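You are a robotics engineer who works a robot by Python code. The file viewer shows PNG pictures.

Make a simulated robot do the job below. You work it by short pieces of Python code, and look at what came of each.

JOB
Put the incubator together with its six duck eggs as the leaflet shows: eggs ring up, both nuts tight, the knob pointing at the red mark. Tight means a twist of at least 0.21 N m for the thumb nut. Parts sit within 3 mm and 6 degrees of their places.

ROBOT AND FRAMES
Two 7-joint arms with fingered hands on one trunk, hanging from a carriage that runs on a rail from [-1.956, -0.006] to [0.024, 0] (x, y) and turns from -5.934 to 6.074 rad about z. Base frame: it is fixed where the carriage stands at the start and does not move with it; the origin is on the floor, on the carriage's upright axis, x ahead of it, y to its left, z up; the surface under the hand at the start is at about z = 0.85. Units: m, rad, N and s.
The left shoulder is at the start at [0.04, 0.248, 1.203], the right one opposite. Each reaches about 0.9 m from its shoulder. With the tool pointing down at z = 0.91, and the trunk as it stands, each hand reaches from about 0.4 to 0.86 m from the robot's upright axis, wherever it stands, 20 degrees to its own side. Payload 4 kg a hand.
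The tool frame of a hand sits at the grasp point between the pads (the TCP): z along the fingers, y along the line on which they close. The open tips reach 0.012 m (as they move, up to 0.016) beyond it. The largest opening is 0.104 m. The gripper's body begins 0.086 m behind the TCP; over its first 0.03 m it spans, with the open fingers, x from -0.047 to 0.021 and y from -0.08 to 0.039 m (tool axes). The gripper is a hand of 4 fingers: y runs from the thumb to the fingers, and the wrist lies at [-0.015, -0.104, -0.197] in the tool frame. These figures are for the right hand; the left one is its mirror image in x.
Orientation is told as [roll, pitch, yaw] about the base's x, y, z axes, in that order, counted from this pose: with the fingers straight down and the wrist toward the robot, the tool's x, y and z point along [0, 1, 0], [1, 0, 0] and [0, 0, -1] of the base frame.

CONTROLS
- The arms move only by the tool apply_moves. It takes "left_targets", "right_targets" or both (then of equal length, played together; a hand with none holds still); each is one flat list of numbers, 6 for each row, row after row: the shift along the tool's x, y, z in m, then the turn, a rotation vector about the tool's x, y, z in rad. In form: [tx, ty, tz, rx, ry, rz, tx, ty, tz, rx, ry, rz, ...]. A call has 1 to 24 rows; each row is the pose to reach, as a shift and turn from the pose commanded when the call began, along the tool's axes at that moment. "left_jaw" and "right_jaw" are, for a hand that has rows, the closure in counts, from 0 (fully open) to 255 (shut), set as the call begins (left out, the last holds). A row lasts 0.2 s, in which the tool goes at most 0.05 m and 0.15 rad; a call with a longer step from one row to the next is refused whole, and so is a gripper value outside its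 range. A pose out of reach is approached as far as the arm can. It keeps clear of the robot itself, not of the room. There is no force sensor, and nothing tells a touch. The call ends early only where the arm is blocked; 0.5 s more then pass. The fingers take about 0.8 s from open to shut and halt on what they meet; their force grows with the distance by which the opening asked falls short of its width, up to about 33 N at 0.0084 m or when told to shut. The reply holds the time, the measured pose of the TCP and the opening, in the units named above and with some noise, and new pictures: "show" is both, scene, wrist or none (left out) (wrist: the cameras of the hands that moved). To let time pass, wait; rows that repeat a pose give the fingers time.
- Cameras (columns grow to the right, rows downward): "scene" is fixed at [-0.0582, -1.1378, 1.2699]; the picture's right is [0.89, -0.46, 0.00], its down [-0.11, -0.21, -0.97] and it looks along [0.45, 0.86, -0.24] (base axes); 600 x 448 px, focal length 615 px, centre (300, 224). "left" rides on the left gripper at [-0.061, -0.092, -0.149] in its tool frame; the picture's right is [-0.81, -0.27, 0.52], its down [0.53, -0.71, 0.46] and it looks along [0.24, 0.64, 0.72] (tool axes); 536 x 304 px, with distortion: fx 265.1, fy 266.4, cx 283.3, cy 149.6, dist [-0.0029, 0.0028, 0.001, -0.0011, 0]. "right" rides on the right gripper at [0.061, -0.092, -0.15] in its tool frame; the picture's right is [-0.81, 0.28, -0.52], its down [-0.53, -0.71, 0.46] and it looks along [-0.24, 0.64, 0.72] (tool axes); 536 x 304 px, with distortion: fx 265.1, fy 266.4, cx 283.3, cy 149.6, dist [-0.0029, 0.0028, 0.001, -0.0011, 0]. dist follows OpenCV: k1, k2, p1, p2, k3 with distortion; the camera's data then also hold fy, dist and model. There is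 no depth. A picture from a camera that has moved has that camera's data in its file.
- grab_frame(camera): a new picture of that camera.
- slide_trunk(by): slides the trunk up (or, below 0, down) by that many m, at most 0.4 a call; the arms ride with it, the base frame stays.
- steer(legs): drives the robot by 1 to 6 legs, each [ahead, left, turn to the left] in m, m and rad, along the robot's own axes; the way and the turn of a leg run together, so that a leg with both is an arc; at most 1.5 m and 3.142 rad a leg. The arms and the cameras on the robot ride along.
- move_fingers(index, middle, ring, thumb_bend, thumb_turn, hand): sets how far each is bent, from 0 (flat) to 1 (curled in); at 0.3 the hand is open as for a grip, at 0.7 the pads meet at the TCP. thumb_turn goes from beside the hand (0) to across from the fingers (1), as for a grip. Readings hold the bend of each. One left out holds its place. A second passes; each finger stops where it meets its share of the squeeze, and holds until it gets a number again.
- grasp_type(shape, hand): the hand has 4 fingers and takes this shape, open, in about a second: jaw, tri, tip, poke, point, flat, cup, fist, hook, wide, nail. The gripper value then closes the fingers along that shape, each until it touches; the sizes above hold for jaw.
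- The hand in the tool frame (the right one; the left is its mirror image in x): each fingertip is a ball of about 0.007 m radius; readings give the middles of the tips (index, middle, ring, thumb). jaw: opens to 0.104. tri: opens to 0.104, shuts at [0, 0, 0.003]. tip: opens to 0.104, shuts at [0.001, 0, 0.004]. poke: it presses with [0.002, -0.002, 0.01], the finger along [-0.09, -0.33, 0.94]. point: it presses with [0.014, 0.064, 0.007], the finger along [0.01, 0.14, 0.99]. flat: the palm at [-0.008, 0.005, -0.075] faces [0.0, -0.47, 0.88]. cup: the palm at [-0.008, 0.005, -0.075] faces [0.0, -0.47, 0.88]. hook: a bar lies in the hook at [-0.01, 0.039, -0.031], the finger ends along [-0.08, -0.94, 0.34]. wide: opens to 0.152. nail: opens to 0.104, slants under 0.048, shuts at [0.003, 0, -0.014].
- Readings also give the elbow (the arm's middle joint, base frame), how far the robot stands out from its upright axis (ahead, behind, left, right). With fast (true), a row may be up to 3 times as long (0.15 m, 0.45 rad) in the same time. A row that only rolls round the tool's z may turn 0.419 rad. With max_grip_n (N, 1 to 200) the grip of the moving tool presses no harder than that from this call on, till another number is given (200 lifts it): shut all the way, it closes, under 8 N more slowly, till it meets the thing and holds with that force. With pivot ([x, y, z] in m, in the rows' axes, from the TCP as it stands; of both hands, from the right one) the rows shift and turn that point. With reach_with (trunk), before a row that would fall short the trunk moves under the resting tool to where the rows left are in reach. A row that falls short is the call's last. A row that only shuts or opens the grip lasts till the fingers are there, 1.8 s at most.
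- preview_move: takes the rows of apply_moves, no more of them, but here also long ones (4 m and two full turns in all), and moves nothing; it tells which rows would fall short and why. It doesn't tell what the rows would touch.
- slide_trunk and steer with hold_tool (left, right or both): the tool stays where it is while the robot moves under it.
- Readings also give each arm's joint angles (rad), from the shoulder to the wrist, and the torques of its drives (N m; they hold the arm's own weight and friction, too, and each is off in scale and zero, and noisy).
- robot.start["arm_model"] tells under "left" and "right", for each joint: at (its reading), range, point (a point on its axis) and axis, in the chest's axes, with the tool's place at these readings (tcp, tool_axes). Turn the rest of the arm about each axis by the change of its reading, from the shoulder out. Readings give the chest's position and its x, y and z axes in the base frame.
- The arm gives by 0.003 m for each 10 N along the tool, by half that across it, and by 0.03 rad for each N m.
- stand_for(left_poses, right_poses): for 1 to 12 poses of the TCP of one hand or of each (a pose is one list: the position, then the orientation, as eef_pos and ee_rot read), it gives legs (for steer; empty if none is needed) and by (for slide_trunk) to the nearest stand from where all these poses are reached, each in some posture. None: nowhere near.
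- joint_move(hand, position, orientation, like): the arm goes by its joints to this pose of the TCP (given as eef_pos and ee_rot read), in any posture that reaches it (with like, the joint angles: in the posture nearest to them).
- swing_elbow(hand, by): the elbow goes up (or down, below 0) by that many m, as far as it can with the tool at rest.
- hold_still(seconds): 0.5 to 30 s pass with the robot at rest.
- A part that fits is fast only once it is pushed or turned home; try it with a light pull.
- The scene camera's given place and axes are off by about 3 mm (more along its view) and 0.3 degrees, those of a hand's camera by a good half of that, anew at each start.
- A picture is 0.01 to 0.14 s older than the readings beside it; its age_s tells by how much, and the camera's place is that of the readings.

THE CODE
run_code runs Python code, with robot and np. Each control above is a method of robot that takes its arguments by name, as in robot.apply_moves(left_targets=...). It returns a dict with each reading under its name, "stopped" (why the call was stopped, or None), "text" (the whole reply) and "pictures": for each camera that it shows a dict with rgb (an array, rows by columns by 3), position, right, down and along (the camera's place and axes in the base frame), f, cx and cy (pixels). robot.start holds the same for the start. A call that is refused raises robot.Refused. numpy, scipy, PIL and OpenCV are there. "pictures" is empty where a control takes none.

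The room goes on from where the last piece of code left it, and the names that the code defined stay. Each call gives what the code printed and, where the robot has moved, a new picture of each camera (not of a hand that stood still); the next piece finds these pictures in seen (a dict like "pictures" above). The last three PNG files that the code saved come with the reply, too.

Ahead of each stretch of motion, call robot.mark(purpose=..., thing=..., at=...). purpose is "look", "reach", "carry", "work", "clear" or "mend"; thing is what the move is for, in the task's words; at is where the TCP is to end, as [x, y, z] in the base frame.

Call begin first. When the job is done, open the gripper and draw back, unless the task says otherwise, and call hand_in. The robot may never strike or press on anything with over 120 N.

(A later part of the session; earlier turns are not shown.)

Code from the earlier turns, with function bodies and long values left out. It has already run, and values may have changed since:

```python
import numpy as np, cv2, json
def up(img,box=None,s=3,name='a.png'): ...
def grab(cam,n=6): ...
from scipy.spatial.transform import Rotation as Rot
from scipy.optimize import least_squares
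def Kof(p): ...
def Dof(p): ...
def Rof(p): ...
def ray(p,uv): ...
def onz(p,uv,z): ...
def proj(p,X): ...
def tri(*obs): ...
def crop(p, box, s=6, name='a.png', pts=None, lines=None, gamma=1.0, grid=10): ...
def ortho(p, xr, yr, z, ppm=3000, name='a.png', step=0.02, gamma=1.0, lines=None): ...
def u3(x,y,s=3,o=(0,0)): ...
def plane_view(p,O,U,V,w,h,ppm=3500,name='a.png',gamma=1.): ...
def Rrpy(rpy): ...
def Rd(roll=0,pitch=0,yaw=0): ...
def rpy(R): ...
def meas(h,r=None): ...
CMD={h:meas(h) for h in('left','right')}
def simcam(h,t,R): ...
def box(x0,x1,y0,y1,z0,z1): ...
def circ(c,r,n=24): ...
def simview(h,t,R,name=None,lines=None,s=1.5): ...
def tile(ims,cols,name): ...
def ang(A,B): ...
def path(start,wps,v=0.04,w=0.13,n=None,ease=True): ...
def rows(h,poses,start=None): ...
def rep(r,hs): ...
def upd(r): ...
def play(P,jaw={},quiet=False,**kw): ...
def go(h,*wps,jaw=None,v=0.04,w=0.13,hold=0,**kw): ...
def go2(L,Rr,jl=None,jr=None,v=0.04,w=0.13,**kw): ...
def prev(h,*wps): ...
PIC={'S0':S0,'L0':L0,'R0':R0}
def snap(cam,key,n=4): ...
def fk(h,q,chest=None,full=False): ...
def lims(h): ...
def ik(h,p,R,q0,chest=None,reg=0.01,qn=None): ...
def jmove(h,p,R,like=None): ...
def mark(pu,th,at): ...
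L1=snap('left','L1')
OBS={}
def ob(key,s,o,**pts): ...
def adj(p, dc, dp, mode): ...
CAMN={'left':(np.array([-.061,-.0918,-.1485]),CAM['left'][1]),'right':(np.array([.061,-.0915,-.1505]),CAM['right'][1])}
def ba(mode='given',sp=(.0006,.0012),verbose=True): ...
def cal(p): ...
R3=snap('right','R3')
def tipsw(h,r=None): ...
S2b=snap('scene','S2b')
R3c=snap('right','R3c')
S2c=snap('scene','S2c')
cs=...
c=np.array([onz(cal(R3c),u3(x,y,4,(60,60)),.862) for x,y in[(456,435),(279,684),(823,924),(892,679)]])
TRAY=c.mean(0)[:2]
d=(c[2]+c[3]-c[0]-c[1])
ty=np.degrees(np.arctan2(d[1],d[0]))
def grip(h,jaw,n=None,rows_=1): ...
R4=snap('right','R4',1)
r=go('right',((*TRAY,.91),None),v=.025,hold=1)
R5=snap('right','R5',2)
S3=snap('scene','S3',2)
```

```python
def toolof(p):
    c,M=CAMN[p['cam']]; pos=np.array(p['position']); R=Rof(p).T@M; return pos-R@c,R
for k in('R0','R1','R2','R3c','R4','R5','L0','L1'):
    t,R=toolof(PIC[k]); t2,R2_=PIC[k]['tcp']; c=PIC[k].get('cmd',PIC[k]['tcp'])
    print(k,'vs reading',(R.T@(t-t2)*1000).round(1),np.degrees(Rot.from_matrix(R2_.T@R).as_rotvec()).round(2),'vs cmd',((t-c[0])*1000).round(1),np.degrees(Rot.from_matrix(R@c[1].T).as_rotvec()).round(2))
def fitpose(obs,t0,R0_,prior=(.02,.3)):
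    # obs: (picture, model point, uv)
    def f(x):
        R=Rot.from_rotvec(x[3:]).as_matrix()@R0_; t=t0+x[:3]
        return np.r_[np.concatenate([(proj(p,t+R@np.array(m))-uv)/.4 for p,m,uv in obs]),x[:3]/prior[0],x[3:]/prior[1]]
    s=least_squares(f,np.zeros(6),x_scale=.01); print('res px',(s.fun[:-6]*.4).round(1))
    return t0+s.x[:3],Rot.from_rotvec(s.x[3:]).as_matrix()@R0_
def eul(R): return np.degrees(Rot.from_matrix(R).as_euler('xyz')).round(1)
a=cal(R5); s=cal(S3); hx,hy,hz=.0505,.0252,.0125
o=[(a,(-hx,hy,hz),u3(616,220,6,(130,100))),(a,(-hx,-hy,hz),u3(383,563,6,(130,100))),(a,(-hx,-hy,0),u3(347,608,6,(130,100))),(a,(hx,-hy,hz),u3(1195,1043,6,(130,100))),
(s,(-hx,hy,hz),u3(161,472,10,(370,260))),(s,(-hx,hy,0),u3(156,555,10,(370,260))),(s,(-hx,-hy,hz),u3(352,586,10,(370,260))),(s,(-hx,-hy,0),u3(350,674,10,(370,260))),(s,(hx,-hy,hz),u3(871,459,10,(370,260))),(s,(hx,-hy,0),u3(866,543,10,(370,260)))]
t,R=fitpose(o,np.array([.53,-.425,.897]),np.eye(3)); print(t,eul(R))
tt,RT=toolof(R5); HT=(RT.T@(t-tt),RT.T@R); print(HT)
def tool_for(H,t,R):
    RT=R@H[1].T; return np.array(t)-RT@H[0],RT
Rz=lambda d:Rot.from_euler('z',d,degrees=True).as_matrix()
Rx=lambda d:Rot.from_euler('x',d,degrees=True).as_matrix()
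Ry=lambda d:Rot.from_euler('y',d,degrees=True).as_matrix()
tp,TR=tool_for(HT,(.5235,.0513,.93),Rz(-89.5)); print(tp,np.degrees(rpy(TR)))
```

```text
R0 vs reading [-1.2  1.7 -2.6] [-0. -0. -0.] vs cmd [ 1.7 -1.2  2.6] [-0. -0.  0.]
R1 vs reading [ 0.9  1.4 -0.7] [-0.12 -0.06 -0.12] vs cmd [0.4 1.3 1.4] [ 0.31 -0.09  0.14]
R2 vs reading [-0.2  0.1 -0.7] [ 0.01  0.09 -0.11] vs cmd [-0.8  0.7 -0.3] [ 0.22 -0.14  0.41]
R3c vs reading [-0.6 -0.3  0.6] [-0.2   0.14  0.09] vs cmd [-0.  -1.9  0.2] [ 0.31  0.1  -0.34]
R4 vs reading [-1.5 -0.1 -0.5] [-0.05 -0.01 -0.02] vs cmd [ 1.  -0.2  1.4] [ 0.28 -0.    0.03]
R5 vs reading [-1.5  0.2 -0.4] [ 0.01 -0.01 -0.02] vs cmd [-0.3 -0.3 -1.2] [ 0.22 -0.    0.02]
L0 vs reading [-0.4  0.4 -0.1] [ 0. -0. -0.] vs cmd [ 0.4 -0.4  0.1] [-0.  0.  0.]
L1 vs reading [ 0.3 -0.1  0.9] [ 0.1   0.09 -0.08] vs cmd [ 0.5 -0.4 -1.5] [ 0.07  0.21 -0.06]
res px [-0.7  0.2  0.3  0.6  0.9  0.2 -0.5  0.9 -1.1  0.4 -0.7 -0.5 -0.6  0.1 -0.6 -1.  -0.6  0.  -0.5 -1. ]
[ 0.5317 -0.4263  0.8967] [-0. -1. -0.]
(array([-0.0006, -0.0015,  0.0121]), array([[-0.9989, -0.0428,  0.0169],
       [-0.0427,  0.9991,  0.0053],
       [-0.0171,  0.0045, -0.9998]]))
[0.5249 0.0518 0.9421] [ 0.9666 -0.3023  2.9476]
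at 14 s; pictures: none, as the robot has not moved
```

```python
tp,TR=tool_for(HT,(.5235,.0513,.895),Rz(-89.5))
mark('carry','water tray',tp-[0,0,.037])
r=go('right',((.52,-.33,.985),Rd(0,0,75)),((.52,-.18,1.015),Rd(0,0,42)),((.523,-.02,1.01),Rd(0,0,10)),(tp+[0,0,.06],TR),(tp,TR),hold=1)
R6=snap('right','R6',3); S4=snap('scene','S4',3)
crop(R6,(0,0,400,304),4,'a.png'); crop(S4,(210,190,360,295),10,'b.png')
```

```text
right t=18.1 pos [0.5257 0.0527 0.9083] rpy [ 1.  -0.1  2.8] err mm [0.8 0.9 1.2] deg [ 0.1  0.2 -0.1] w 0.0438 q [1.3, 0.3, -1.55, 1.75, 0.67, -1.44, 1.45]
at 18 s; pictures: scene, right, a.png, b.png
```

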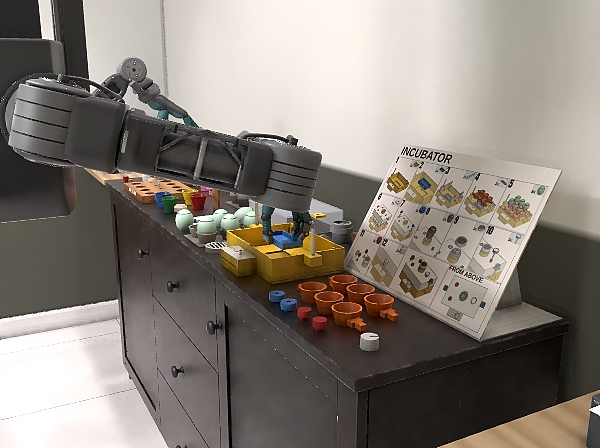

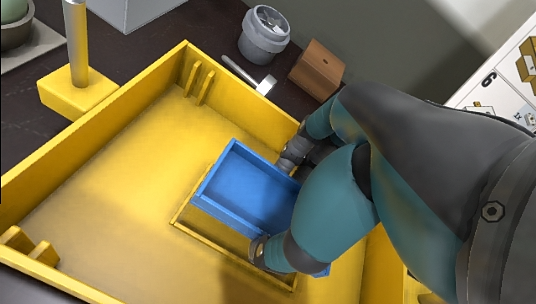

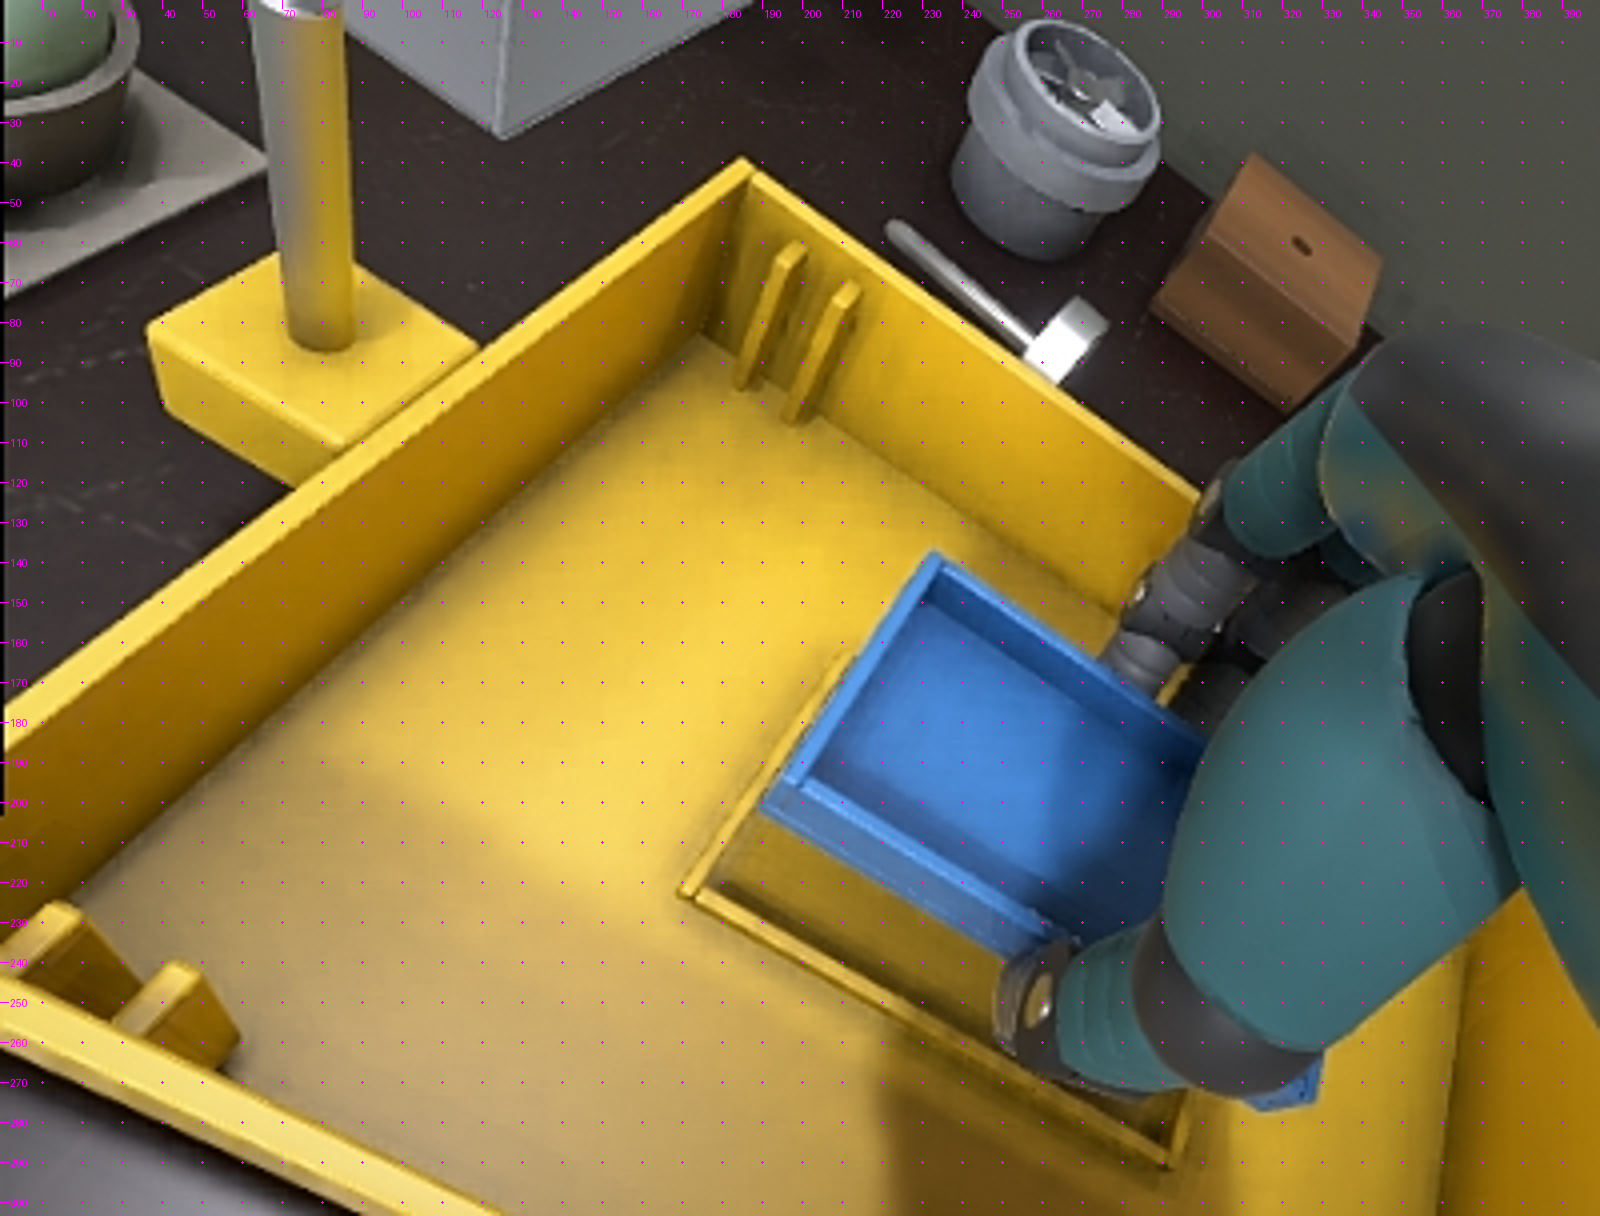

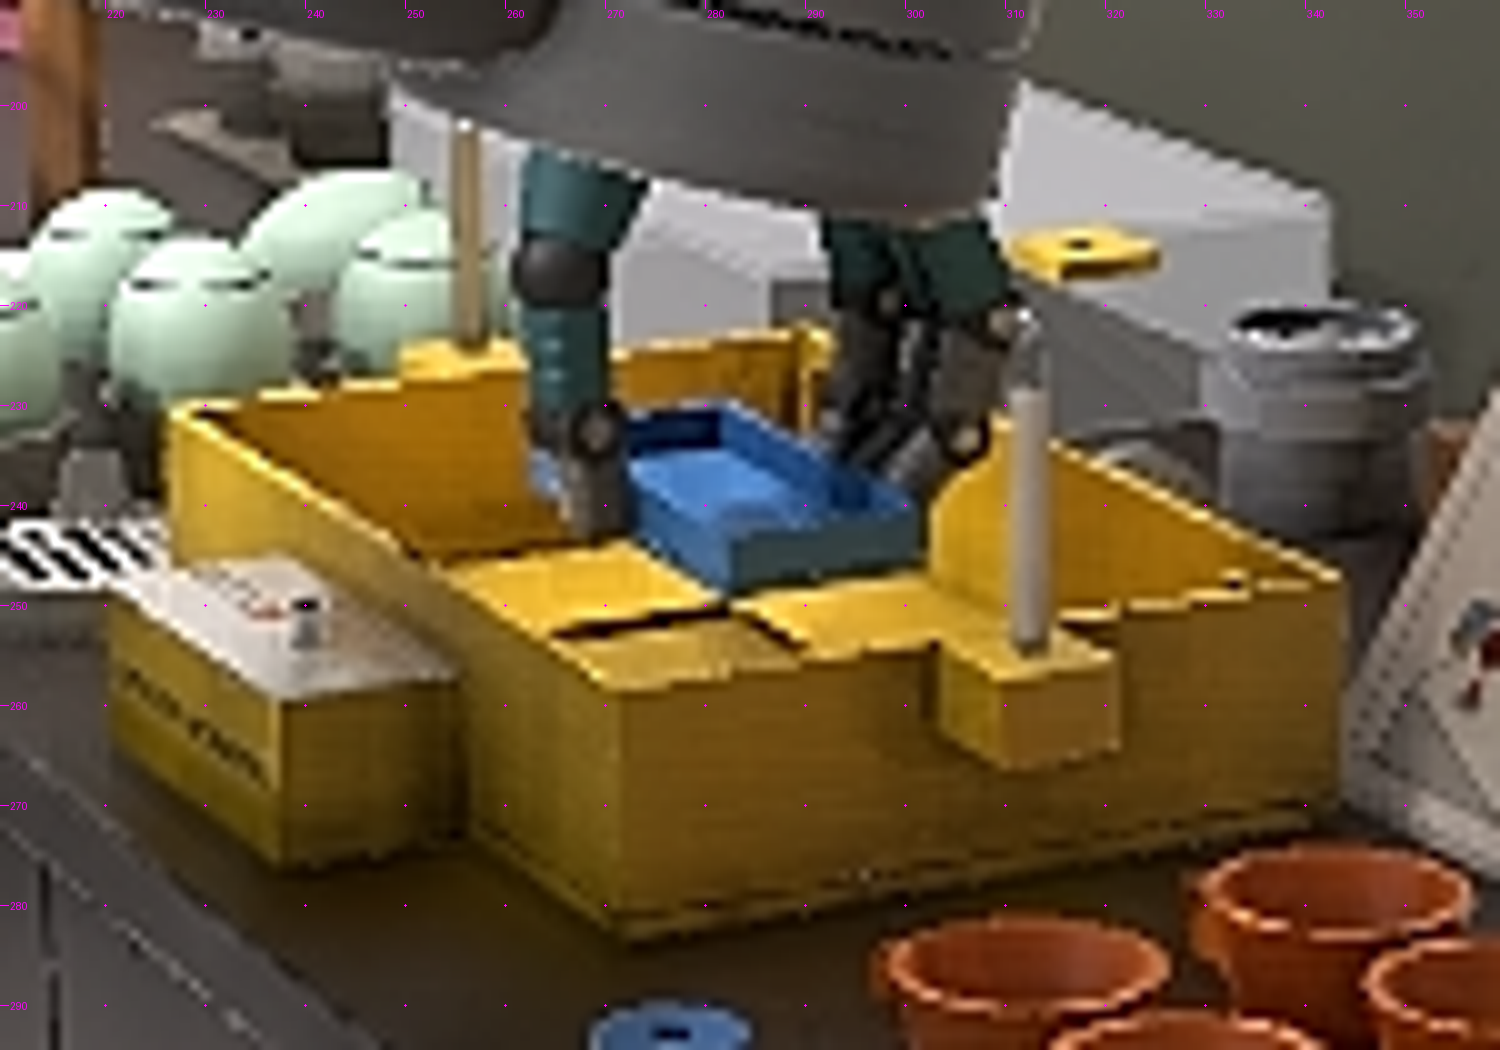

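```python
ob('R6',4,(0,0),bFLt=(742,156),lidNRb=(504,141),blk=(1301,246),fan=(1080,83),tht=(892,228),blk1=(1252,153),blk2=(1383,261),blkb=(1150,306),studLb=(321,330),recNL=(679,894),recNR=(1175,1165),lugL1=(146,329),carR=(271,161))
ob('L0',9,(440,110),studLb=(466,1088),lugL1=(436,1265),ribA=(285,520),ribB=(377,470))
ob('R6',4,(0,0),ribA=(783,264),ribB=(839,301))
ob('L0',3,(0,0),carR=(1241,669))
ob('S0',10,(210,190),recNL=(548,633),lugL1=(398,347))
DC,Q,PT=ba('given',verbose=1)
for n in 'bFLt lidNRb blk fan tht studLb studLt studRb studRt recNL recNR lugL1 carR ribA ribB bFRt bNRt'.split(): print(n,PT[n],{k:np.round(proj(Q[k],PT[n])-uv,1).tolist() for k,uv in OBS[n].items()})
crop(R6,(160,30,240,115),14,'a.png'); crop(R6,(0,210,80,290),14,'b.png'); crop(R6,(160,125,335,300),7,'c.png')
```

```text
given cost 116.8
dc mm/mrad [[ 1.   0.9 -7.  -1.8  5.8  2.9]
 [ 0.4  0.6 -1.9  0.   0.   0.2]
 [-0.1 -0.2  0.9 -2.8  1.7  0.1]]
{'L0': [0.1, 0.3, -0.2, -0.4, 0.1, -0.1], 'L1': [-0.0, -0.2, 0.1, 0.4, -0.1, 0.2], 'R0': [-0.3, -0.0, -0.0, 0.3, -1.0, -0.4], 'R1': [0.1, 0.0, 0.0, 0.4, -0.1, -1.2], 'R2': [0.1, 0.0, 0.0, -1.1, 1.3, 2.2], 'R6': [0.1, -0.0, 0.1, -0.1, 0.1, -0.1], 'S0': [0.0, 0.0, 0.0, 0.0, -0.0, 0.0]}
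bFLt [0.6067 0.1765 0.9065] {'R2': [0.9, 0.1], 'L0': [0.1, 0.5], 'S0': [1.0, -0.4], 'R6': [-0.1, 0.1]}
lidNRb [0.6262 0.2379 0.8493] {'L0': [-0.0, 0.3], 'L1': [-0.0, -0.1], 'R6': [0.1, -0.0]}
blk [0.7606 0.0571 0.8858] {'R0': [0.0, 0.5], 'L0': [0.1, 0.3], 'R1': [0.6, 0.1], 'R6': [-0.1, -0.5]}
fan [0.7334 0.1404 0.8955] {'R0': [-0.8, 0.1], 'L0': [-0.9, -0.4], 'R6': [0.4, 0.5]}
tht [0.663  0.1567 0.8686] {'R0': [0.3, 0.2], 'L0': [0.1, 0.8], 'R6': [0.1, -0.4]}
studLb [0.5217 0.1916 0.9073] {'R6': [0.1, -0.0], 'L0': [-0.0, 0.2]}
studLt [0.5219 0.1919 0.9774] {'L0': [0.0, 0.1], 'S0': [0.1, -0.0]}
studRb [ 0.5236 -0.0884  0.9061] {'R1': [-0.1, -0.2], 'R2': [-0.4, 0.2], 'S0': [0.2, -0.3]}
studRt [ 0.5237 -0.0865  0.9758] {'R1': [-0.2, -0.0], 'S0': [0.4, -0.0]}
recNL [0.4932 0.1049 0.861 ] {'R6': [0.2, -0.1], 'S0': [-3.7, 0.2]}
recNR [ 0.4943 -0.0025  0.8619] {'R1': [0.0, -0.0], 'R6': [-0.0, 0.0]}
lugL1 [0.5087 0.2053 0.905 ] {'R6': [-0.2, 0.1], 'L0': [0.1, -2.4], 'S0': [-0.1, 0.3]}
carR [0.5821 0.2566 0.8514] {'R6': [0.0, -0.0], 'L0': [-0.0, 0.0]}
ribA [0.5965 0.1585 0.8988] {'L0': [0.0, -0.1], 'R6': [-0.0, 0.0]}
ribB [0.5961 0.1455 0.8998] {'L0': [-0.0, 0.0], 'R6': [0.0, -0.0]}
bFRt [ 0.6076 -0.0728  0.9071] {'R1': [-0.2, -0.1], 'R2': [-0.5, 0.3], 'R0': [0.3, -0.2], 'S0': [-0.2, -0.9]}
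bNRt [ 0.4398 -0.0696  0.902 ] {'R1': [0.2, 0.0], 'S0': [-0.4, -0.1]}
at 18 s; pictures: a.png, b.png, c.png
```

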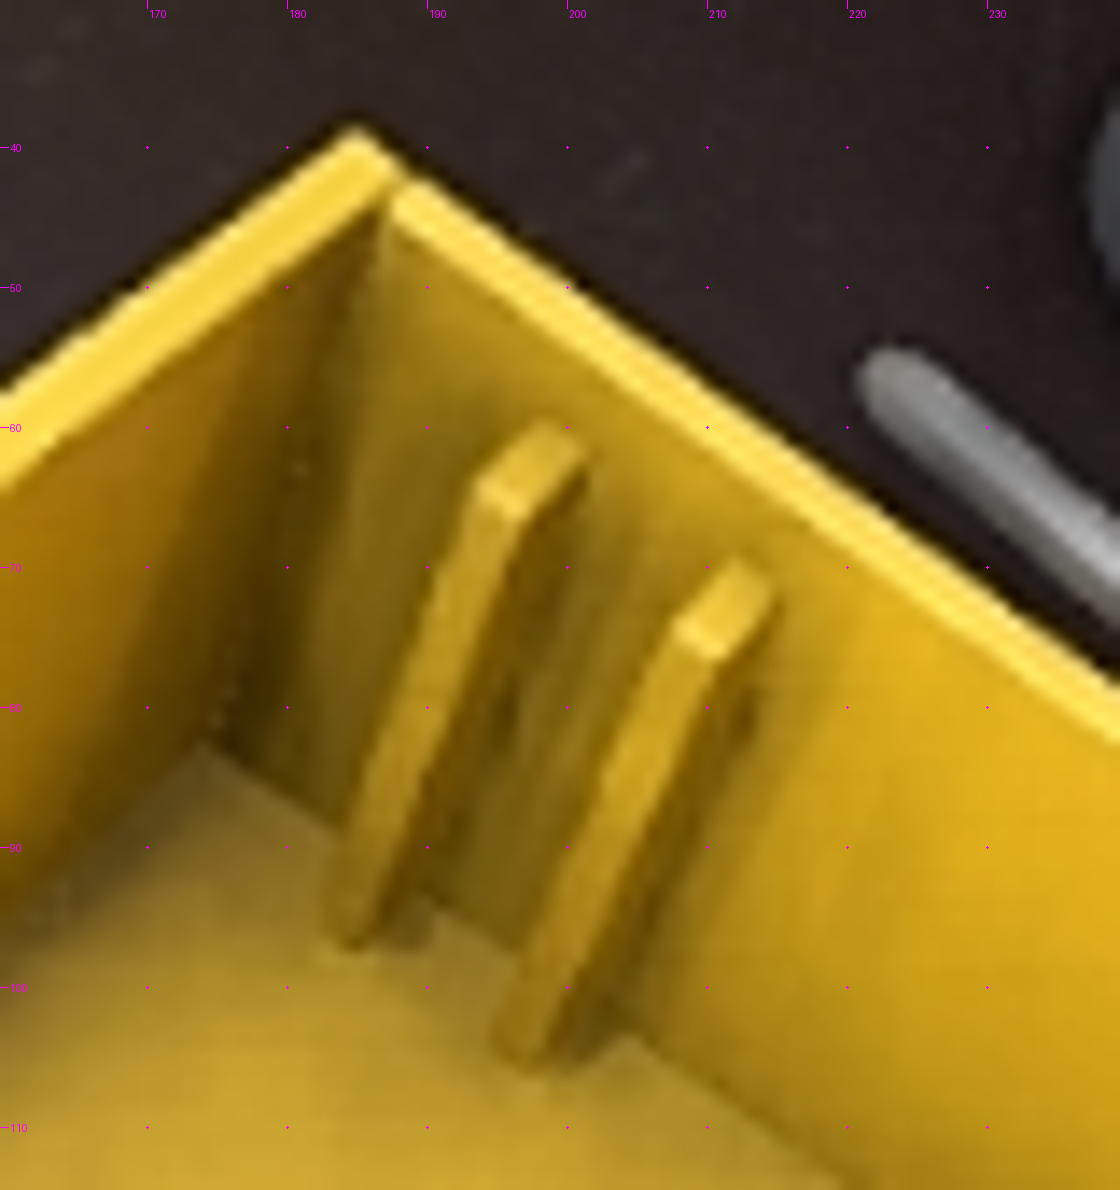

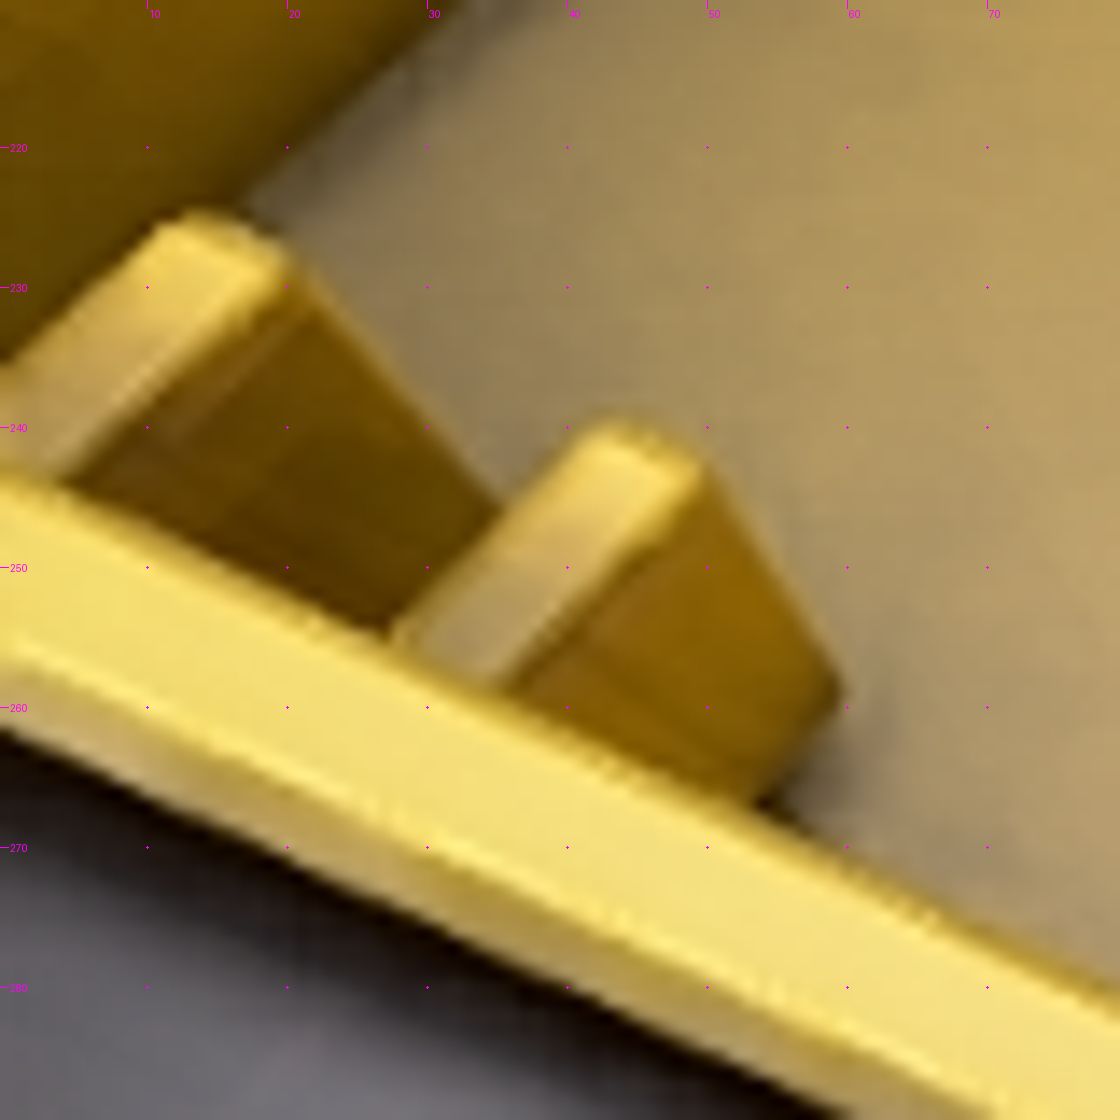

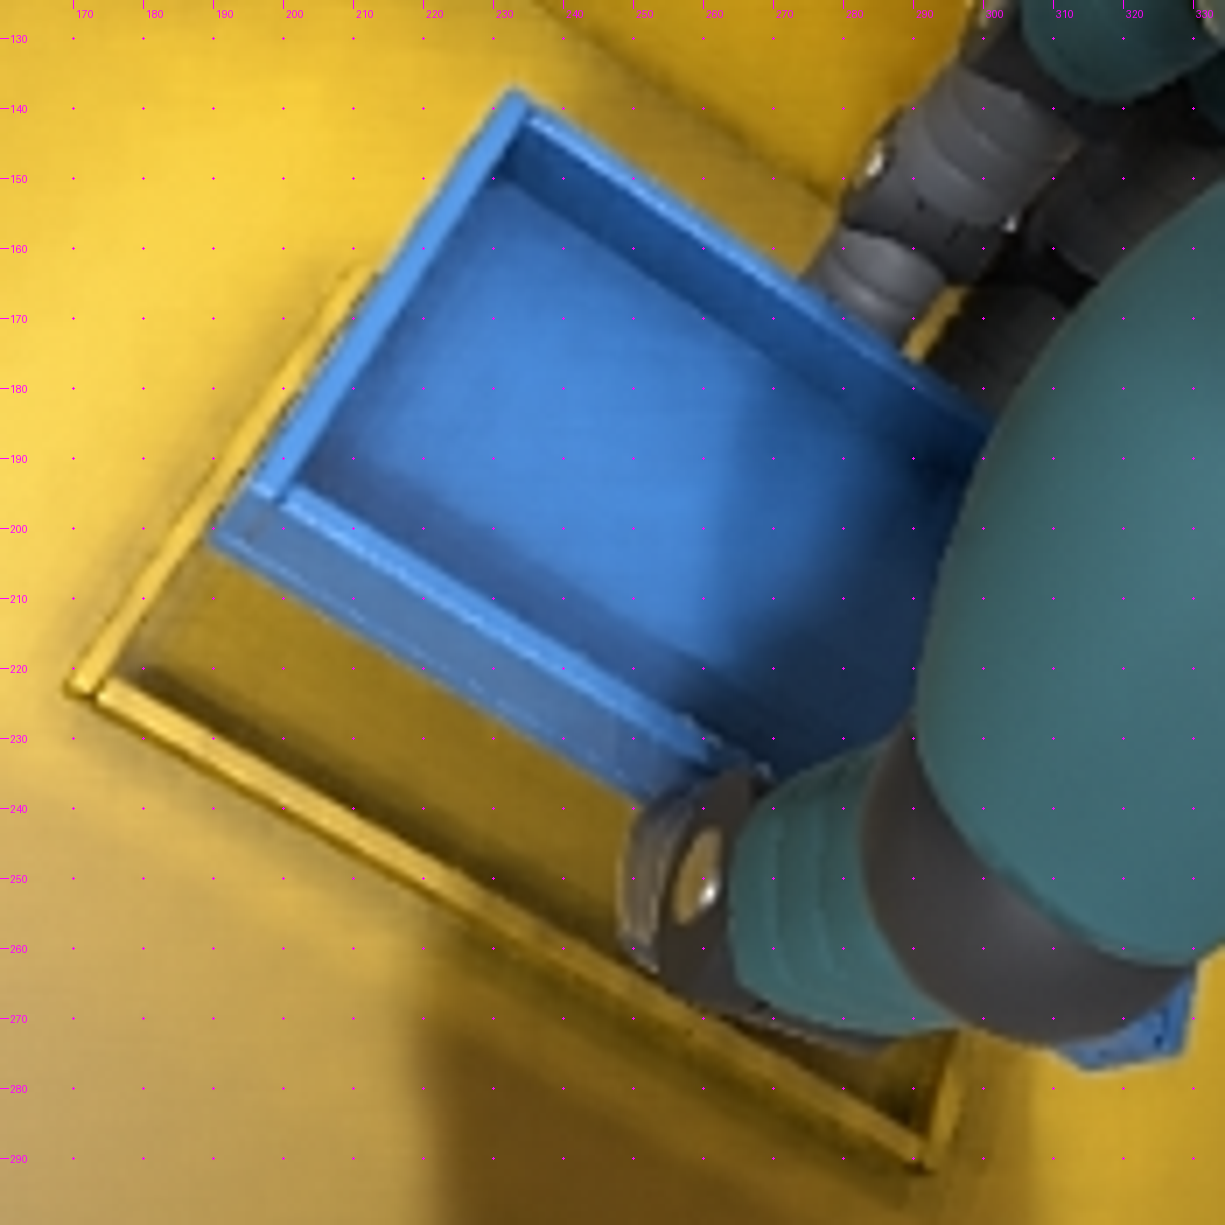

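```python
del OBS['recNL']['S0']; del OBS['lugL1']
q=Q['R6']
def onplane(p,uv,P0,n):
    d=ray(p,uv); o=np.array(p['position']); n=np.array(n,float); return o+d*((np.array(P0)-o)@n)/(d@n)
def U(x,y,s,o): return u3(x,y,s,o)
print('inner top corner',onz(q,U(385,203,14,(160,30)),.9065))
print('floor corner',onplane(q,U(205,740,14,(160,30)),(.6035,0,0),(1,0,0)),onplane(q,U(205,740,14,(160,30)),(0,.1732,0),(0,1,0)))
print('floor line',onplane(q,U(850,1185,14,(160,30)),(.6040,0,0),(1,0,0)))
print('rib A',[onz(q,U(x,y,14,(160,30)),.899) for x,y in[(470,490),(515,522),(590,452),(548,420)]])
print('rib B',[onz(q,U(x,y,14,(160,30)),.899) for x,y in[(670,628),(714,662),(778,592),(735,558)]])
print('rib C',[onz(q,U(x,y,14,(0,210)),.899) for x,y in[(185,205),(300,262),(60,480)]])
print('rib D',[onz(q,U(x,y,14,(0,210)),.899) for x,y in[(598,410),(712,468),(495,688),(385,635)]])
print('near wall',[onz(q,U(x,y,14,(0,210)),.9065) for x,y in[(60,482),(1120,985),(0,648),(1000,1120)]])
for z in(.859,.861): print('rec',[onz(q,U(x,y,7,(160,125)),z) for x,y in[(66,684),(930,1164),(362,262),(105,678),(917,1138)]])
a=q; s=cal(S4)
o=[(a,(-hx,hy,hz),U(514,86,7,(160,125))),(a,(-hx,-hy,hz),U(247,490,7,(160,125))),(a,(-hx,-hy,0),U(207,541,7,(160,125))),(a,(hx,-hy,hz),U(1184,1053,7,(160,125))),(a,(hx,-hy,0),U(1085,1075,7,(160,125))),
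(s,(hx,-hy,hz),U(731,538,10,(210,190))),(s,(hx,-hy,0),U(729,597,10,(210,190))),(s,(hx,hy,hz),U(921,508,10,(210,190))),(s,(-hx,hy,hz),U(730,399,10,(210,190)))]
t,R=fitpose(o,np.array([.5235,.0513,.895]),Rz(-89.5)); print(t,eul(R@Rz(90)))
print(toolof(R6)[0],CMD['right'][0])
```

```text
inner top corner [0.6029 0.1722 0.9065]
floor corner [0.6035 0.1729 0.8586] [0.6042 0.1732 0.8578]
floor line [0.604  0.123  0.8579]
rib A [array([0.5957, 0.1601, 0.899 ]), array([0.5957, 0.1572, 0.899 ]), array([0.6042, 0.1572, 0.899 ]), array([0.6043, 0.1601, 0.899 ])]
rib B [array([0.5961, 0.147 , 0.899 ]), array([0.5959, 0.1439, 0.899 ]), array([0.6039, 0.1441, 0.899 ]), array([0.6041, 0.1472, 0.899 ])]
rib C [array([0.4488, 0.1607, 0.899 ]), array([0.4488, 0.1571, 0.899 ]), array([0.4414, 0.1571, 0.899 ])]
rib D [array([0.4488, 0.1476, 0.899 ]), array([0.4487, 0.1438, 0.899 ]), array([0.4413, 0.1439, 0.899 ]), array([0.4413, 0.1473, 0.899 ])]
near wall [array([0.4409, 0.1547, 0.9065]), array([0.4409, 0.123 , 0.9065]), array([0.437 , 0.1525, 0.9065]), array([0.4368, 0.1233, 0.9065])]
rec [array([0.494 , 0.1054, 0.859 ]), array([ 0.4949, -0.0034,  0.859 ]), array([0.5534, 0.1046, 0.859 ]), array([0.4964, 0.1025, 0.859 ]), array([ 0.4967, -0.0009,  0.859 ])]
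rec [array([0.4934, 0.1054, 0.861 ]), array([ 0.4943, -0.0023,  0.861 ]), array([0.5522, 0.1047, 0.861 ]), array([0.4957, 0.1025, 0.861 ]), array([0.496 , 0.0002, 0.861 ])]
res px [-0.4 -0.3  0.1  0.  -0.2 -0.3 -0.9  0.7  1.5 -0.3 -0.4  0.5 -0.3  0.1  1.2  0.6 -0.4  0.1]
[0.5233 0.0526 0.8972] [1.7 0.5 0.5]
[0.5255 0.0531 0.9086] [0.5249 0.0518 0.9071]
at 18 s; pictures: none, as the robot has not moved
```

```python
def delta_pose(h,cur,want):
    # move the commanded pose so that the held thing goes from cur to want
    dR=want[1]@cur[1].T; t,R=CMD[h]; return np.array(want[0])+dR@(t-cur[0]),dR@R
p1,R1_=delta_pose('right',(t,R),((.5231,.0514,.8600),Rx(.6)@Rz(-89.7))); print(p1)
go('right',(p1+[0,0,.012],R1_),v=.02); go('right',(p1,R1_),v=.006,hold=1)
R7=snap('right','R7',2); crop(R7,(160,110,345,300),6,'a.png')
```

```text
[0.5246 0.0508 0.8699]
right t=19.0 pos [0.5256 0.0499 0.8823] rpy [ 0.1 -0.7  2.8] err mm [ 1.  -0.9  0.4] deg [ 0.2 -0.  -0. ] w 0.0438 q [1.26, 0.3, -1.58, 1.73, 0.61, -1.42, 1.46]
right t=19.9 pos [0.5267 0.0506 0.8741] rpy [ 0.  -1.   2.8] err mm [ 2.1 -0.2  4.2] deg [ 0.1 -0.3  0. ] w 0.0444 q [1.25, 0.29, -1.59, 1.72, 0.59, -1.41, 1.47]
at 20 s; pictures: scene, right, a.png
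```

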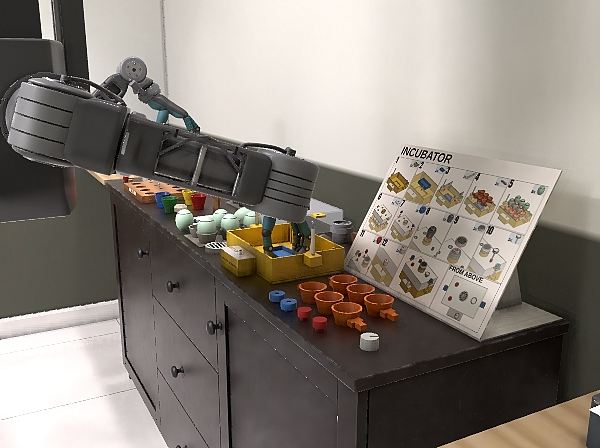

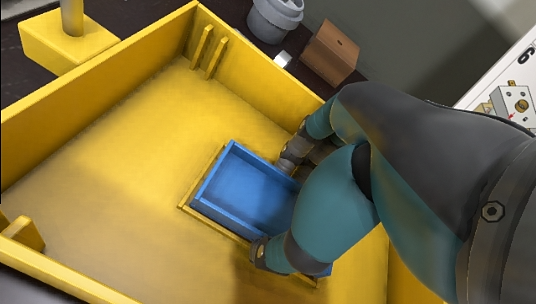

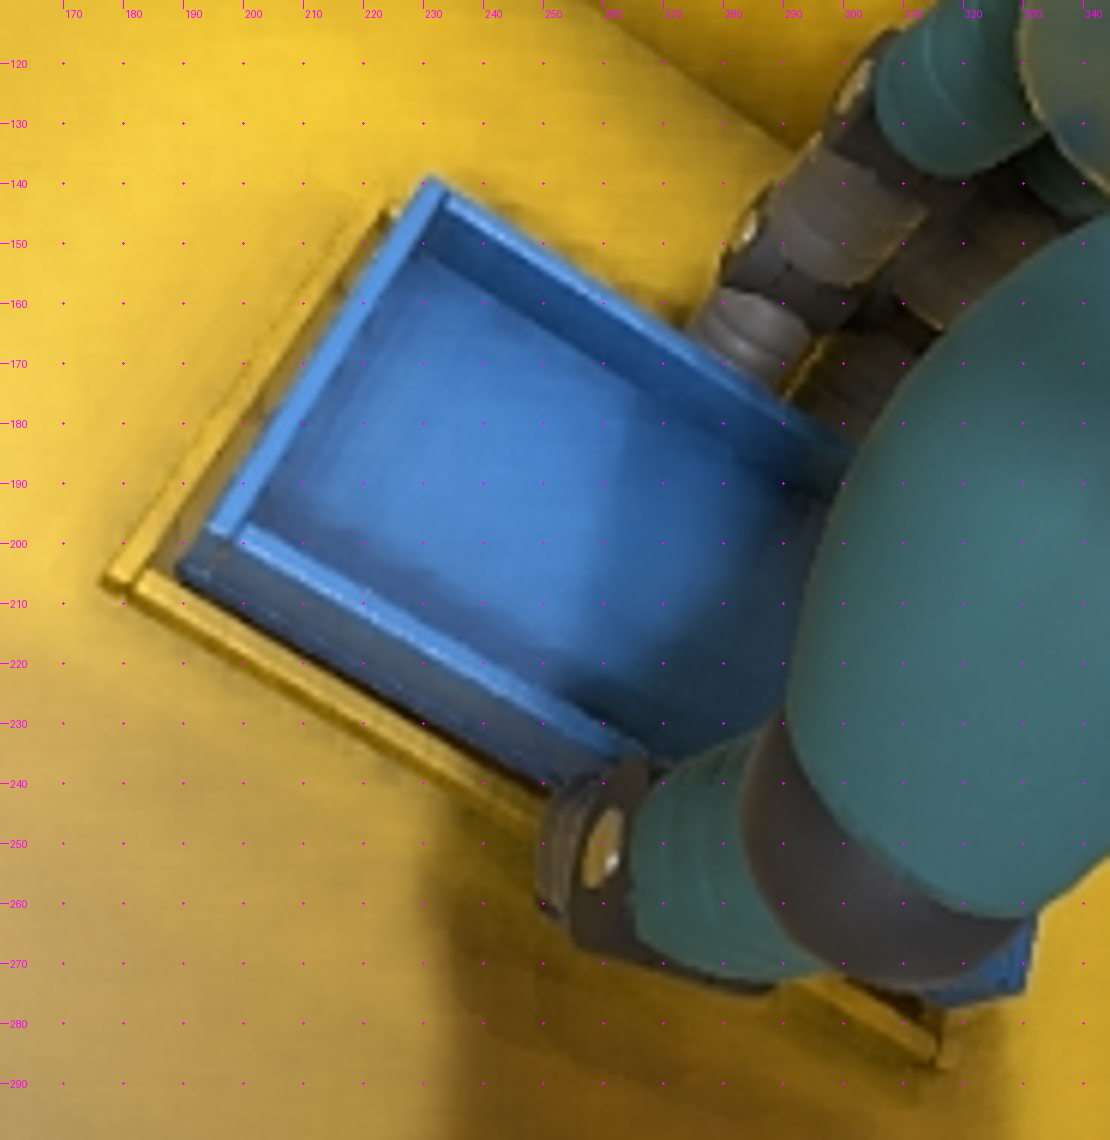

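```python
a=cal(R7); S5=snap('scene','S5',2); s=cal(S5)
print(toolof(R7)[0],CMD['right'][0])
print('rec',[onz(a,U(x,y,6,(160,110)),.861) for x,y in[(101,580),(953,1062),(385,203),(143,567),(936,1040)]])
o=[(a,(-hx,hy,hz),U(431,174,6,(160,110))),(a,(-hx,-hy,hz),U(205,528,6,(160,110))),(a,(-hx,-hy,0),U(174,574,6,(160,110))),(a,(hx,-hy,hz),U(1026,992,6,(160,110))),(a,(hx,-hy,0),U(945,1010,6,(160,110)))]
t,R=fitpose(o,np.array([.5231,.0513,.863]),Rz(-89.7),prior=(.004,.03)); print(t,eul(R@Rz(90)))
print([t+R@np.array([i*hx,j*hy,0]) for i in(-1,1) for j in(-1,1)]); print(tipsw('right'))
tile([crop(R7,(290,245,345,295),14,None),crop(S5,(255,230,315,270),14,None)],2,'a.png')
```

```text
[0.5269 0.0519 0.874 ] [0.5246 0.0508 0.8699]
rec [array([0.4935, 0.106 , 0.861 ]), array([ 0.4958, -0.0032,  0.861 ]), array([0.5512, 0.1039, 0.861 ]), array([0.4968, 0.1033, 0.861 ]), array([ 0.497 , -0.0004,  0.861 ])]
res px [-0.6 -0.1  0.5  0.2 -0.1 -0.4 -0.9  0.5  1.  -0.2]
[0.524  0.0509 0.8625] [-0.2 -0.   1.6]
[array([0.4974, 0.1007, 0.8623]), array([0.5478, 0.1021, 0.8624]), array([ 0.5003, -0.0003,  0.8627]), array([0.5507, 0.0011, 0.8627])]
[[0.5529 0.0567 0.8706]
 [0.5547 0.0408 0.872 ]
 [0.5547 0.0235 0.8745]
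 [0.4943 0.048  0.8703]]
at 20 s; pictures: a.png
```

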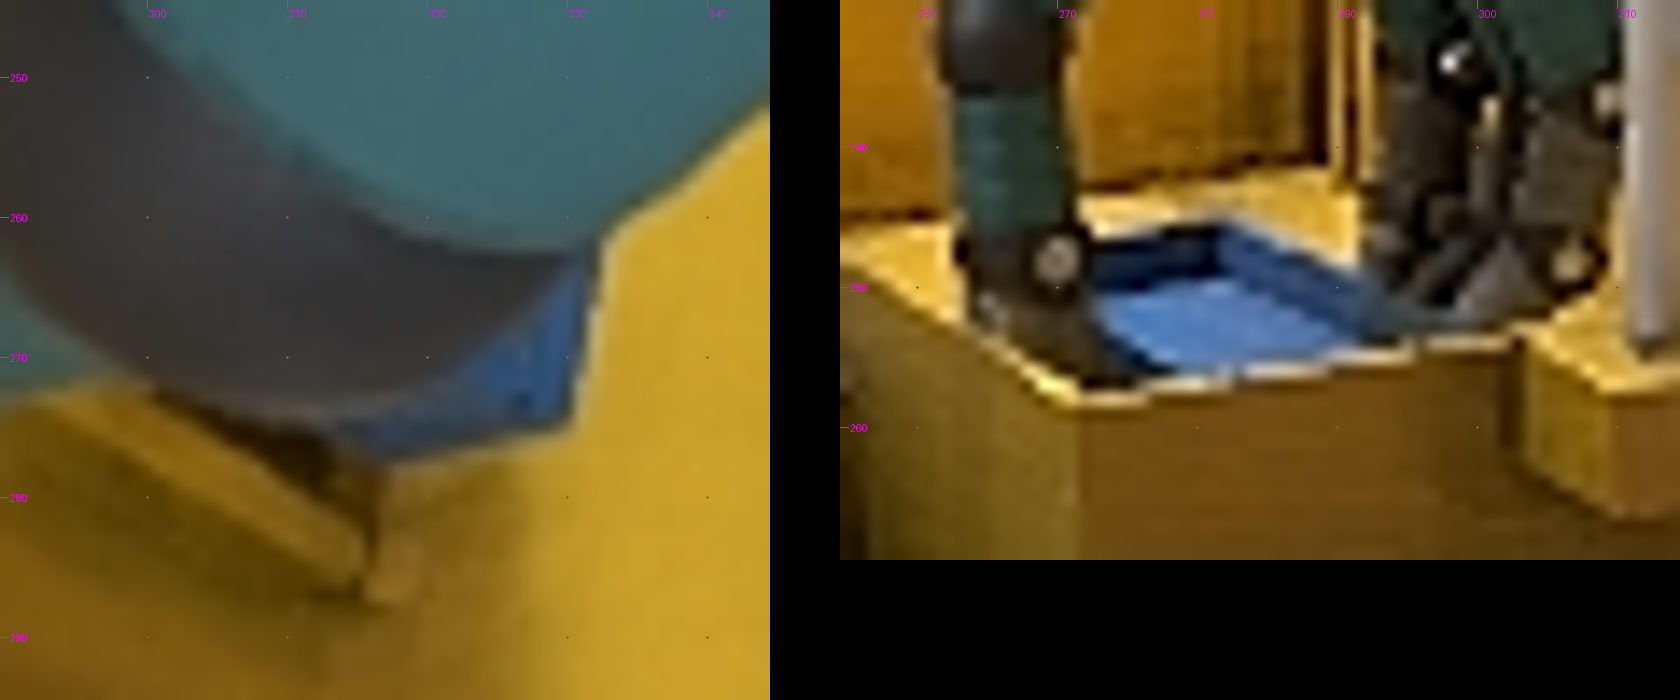

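```python
c0,Rc=CMD['right']; ta=toolof(R7)[0]
Rn=Rz(-1.2)@Rc; pn=np.array([c0[0]+.0002,c0[1]+.0013,0])
go('right',(pn+[0,0,.8745],Rn),hold=1,v=.006); go('right',(pn+[0,0,.8705],Rn),v=.003,hold=1)
R8=snap('right','R8',2); print(toolof(R8)[0]); crop(R8,(160,110,345,300),6,'a.png')
```

```text
right t=20.4 pos [0.5258 0.0513 0.8738] rpy [-0.5 -0.9  1.6] err mm [ 1.  -0.8 -0.7] deg [-0.3 -0.1  0. ] w 0.0437 q [1.25, 0.28, -1.59, 1.71, 0.59, -1.43, 1.48]
right t=21.2 pos [0.5269 0.0512 0.8721] rpy [-0.5 -0.8  1.8] err mm [ 2.1 -0.9  1.6] deg [-0.3 -0.1  0.2] w 0.0434 q [1.25, 0.28, -1.59, 1.7, 0.59, -1.43, 1.48]
[0.5263 0.0519 0.8726]
at 21 s; pictures: scene, a.png
```

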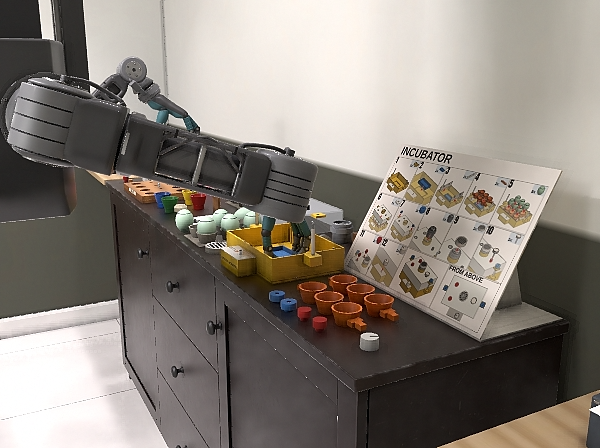

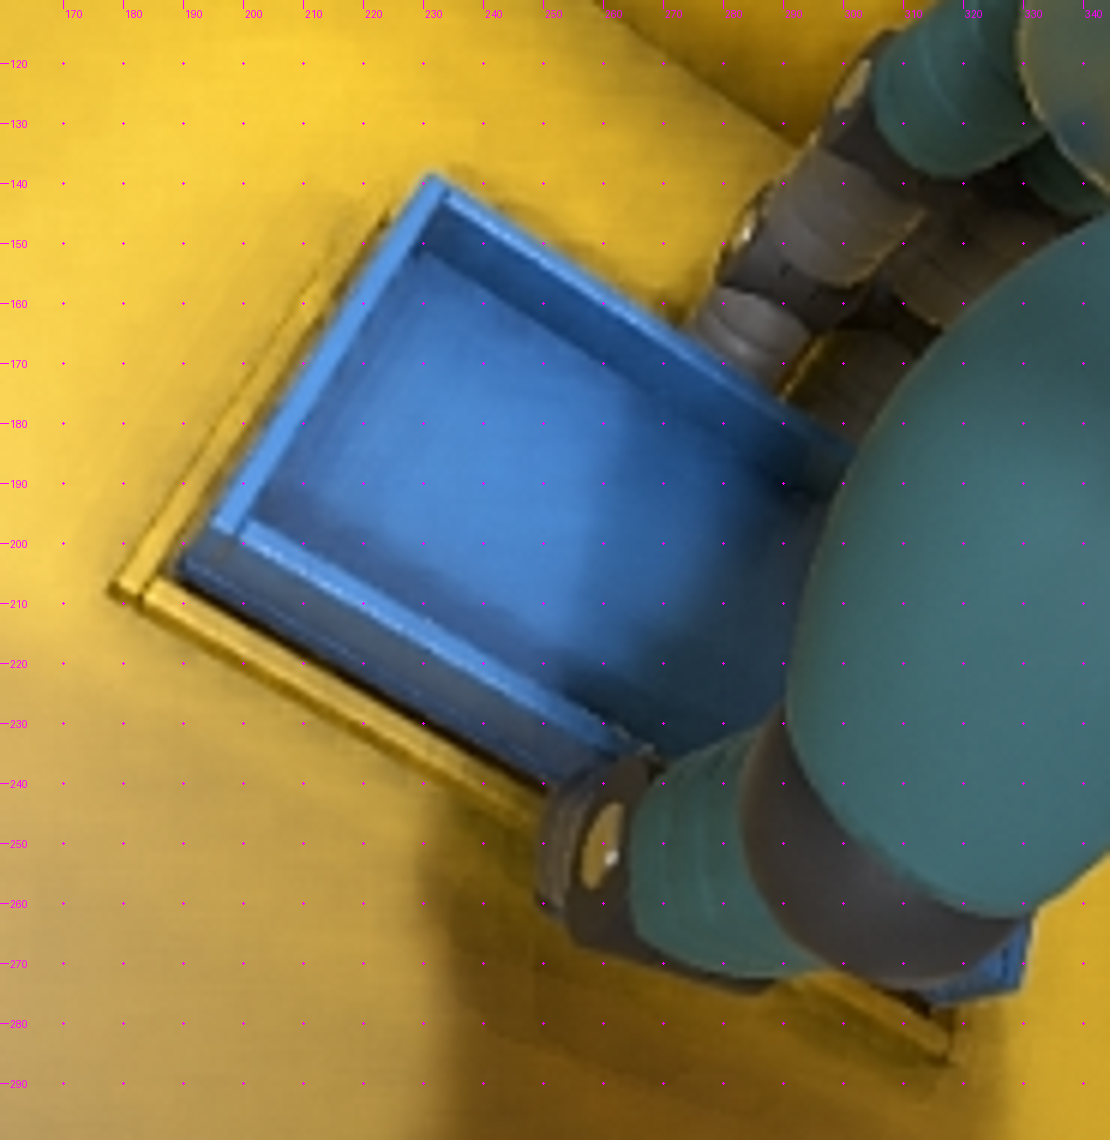

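```python
mark('clear','water tray',(.525,.052,.95))
grip('right',85)
go('right',((.525,.052,.95),None),v=.03,hold=1)
R9=snap('right','R9',2); S6=snap('scene','S6',2)
tile([crop(R9,(130,140,310,300),6,None),crop(S6,(255,230,315,270),12,None)],2,'a.png')
```

```text
right t=22.4 pos [0.5253 0.053  0.87  ] rpy [-0.4 -0.7  1.8] err mm [ 0.5  0.9 -0.5] deg [-0.3 -0.   0.2] w 0.0703 q [1.24, 0.28, -1.59, 1.7, 0.59, -1.43, 1.48]
tips [[0.0066, 0.0422, 0.004], [-0.0115, 0.0409, 0.0036], [-0.028, 0.0428, -0.0005], [0.0, -0.0428, 0.0028]] [0.43, 0.44, 0.43, 0.43, 0.99]
right t=23.6 pos [0.5241 0.0507 0.9498] rpy [-0.4 -0.9  1.8] err mm [-0.9 -1.3 -0.2] deg [-0.3 -0.1  0.3] w 0.0702 q [1.35, 0.29, -1.5, 1.78, 0.72, -1.53, 1.43]
at 24 s; pictures: scene, right
```

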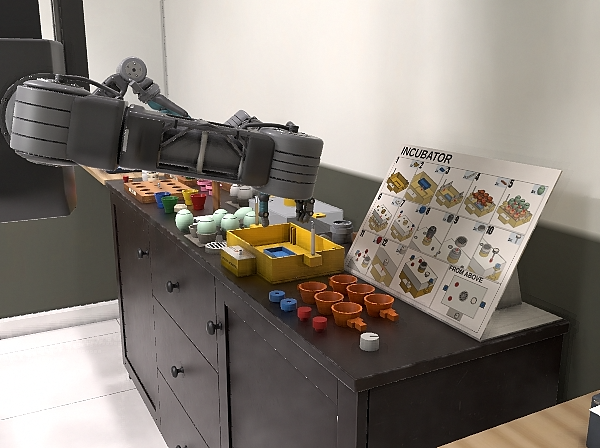

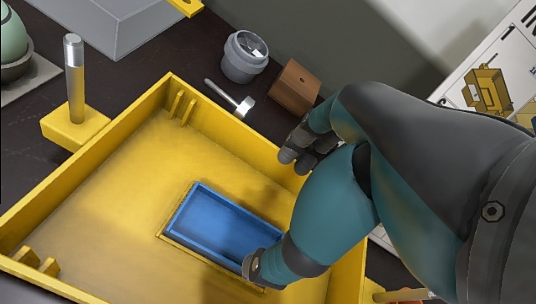

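```python
tl=box(.5231-.0252,.5231+.0252,.0513-.0505,.0513+.0505,.858,.8705)[:2]
tile([crop(cal(R9),(140,160,300,300),6,None,lines=tl,grid=0),crop(cal(S6),(255,230,315,270),12,None,lines=tl,grid=0)],2,'t1.png')
print([onz(cal(L1),U(x,y,7,(300,90)),.857) for x,y in[(76,594),(207,479),(716,1045),(541,1183)]])
print([onz(cal(L1),U(x,y,7,(300,90)),.857) for x,y in[(384,389),(537,284),(1083,900),(871,1019)]])
crop(L1,(355,195,460,268),12,'t2.png')
```

```text
[array([0.5821, 0.5446, 0.857 ]), array([0.5831, 0.5035, 0.857 ]), array([0.4214, 0.4988, 0.857 ]), array([0.4208, 0.5381, 0.857 ])]
[array([0.5706, 0.4599, 0.857 ]), array([0.5658, 0.4198, 0.857 ]), array([0.4054, 0.4374, 0.857 ]), array([0.4101, 0.4761, 0.857 ])]
at 24 s; pictures: t1.png, t2.png
```

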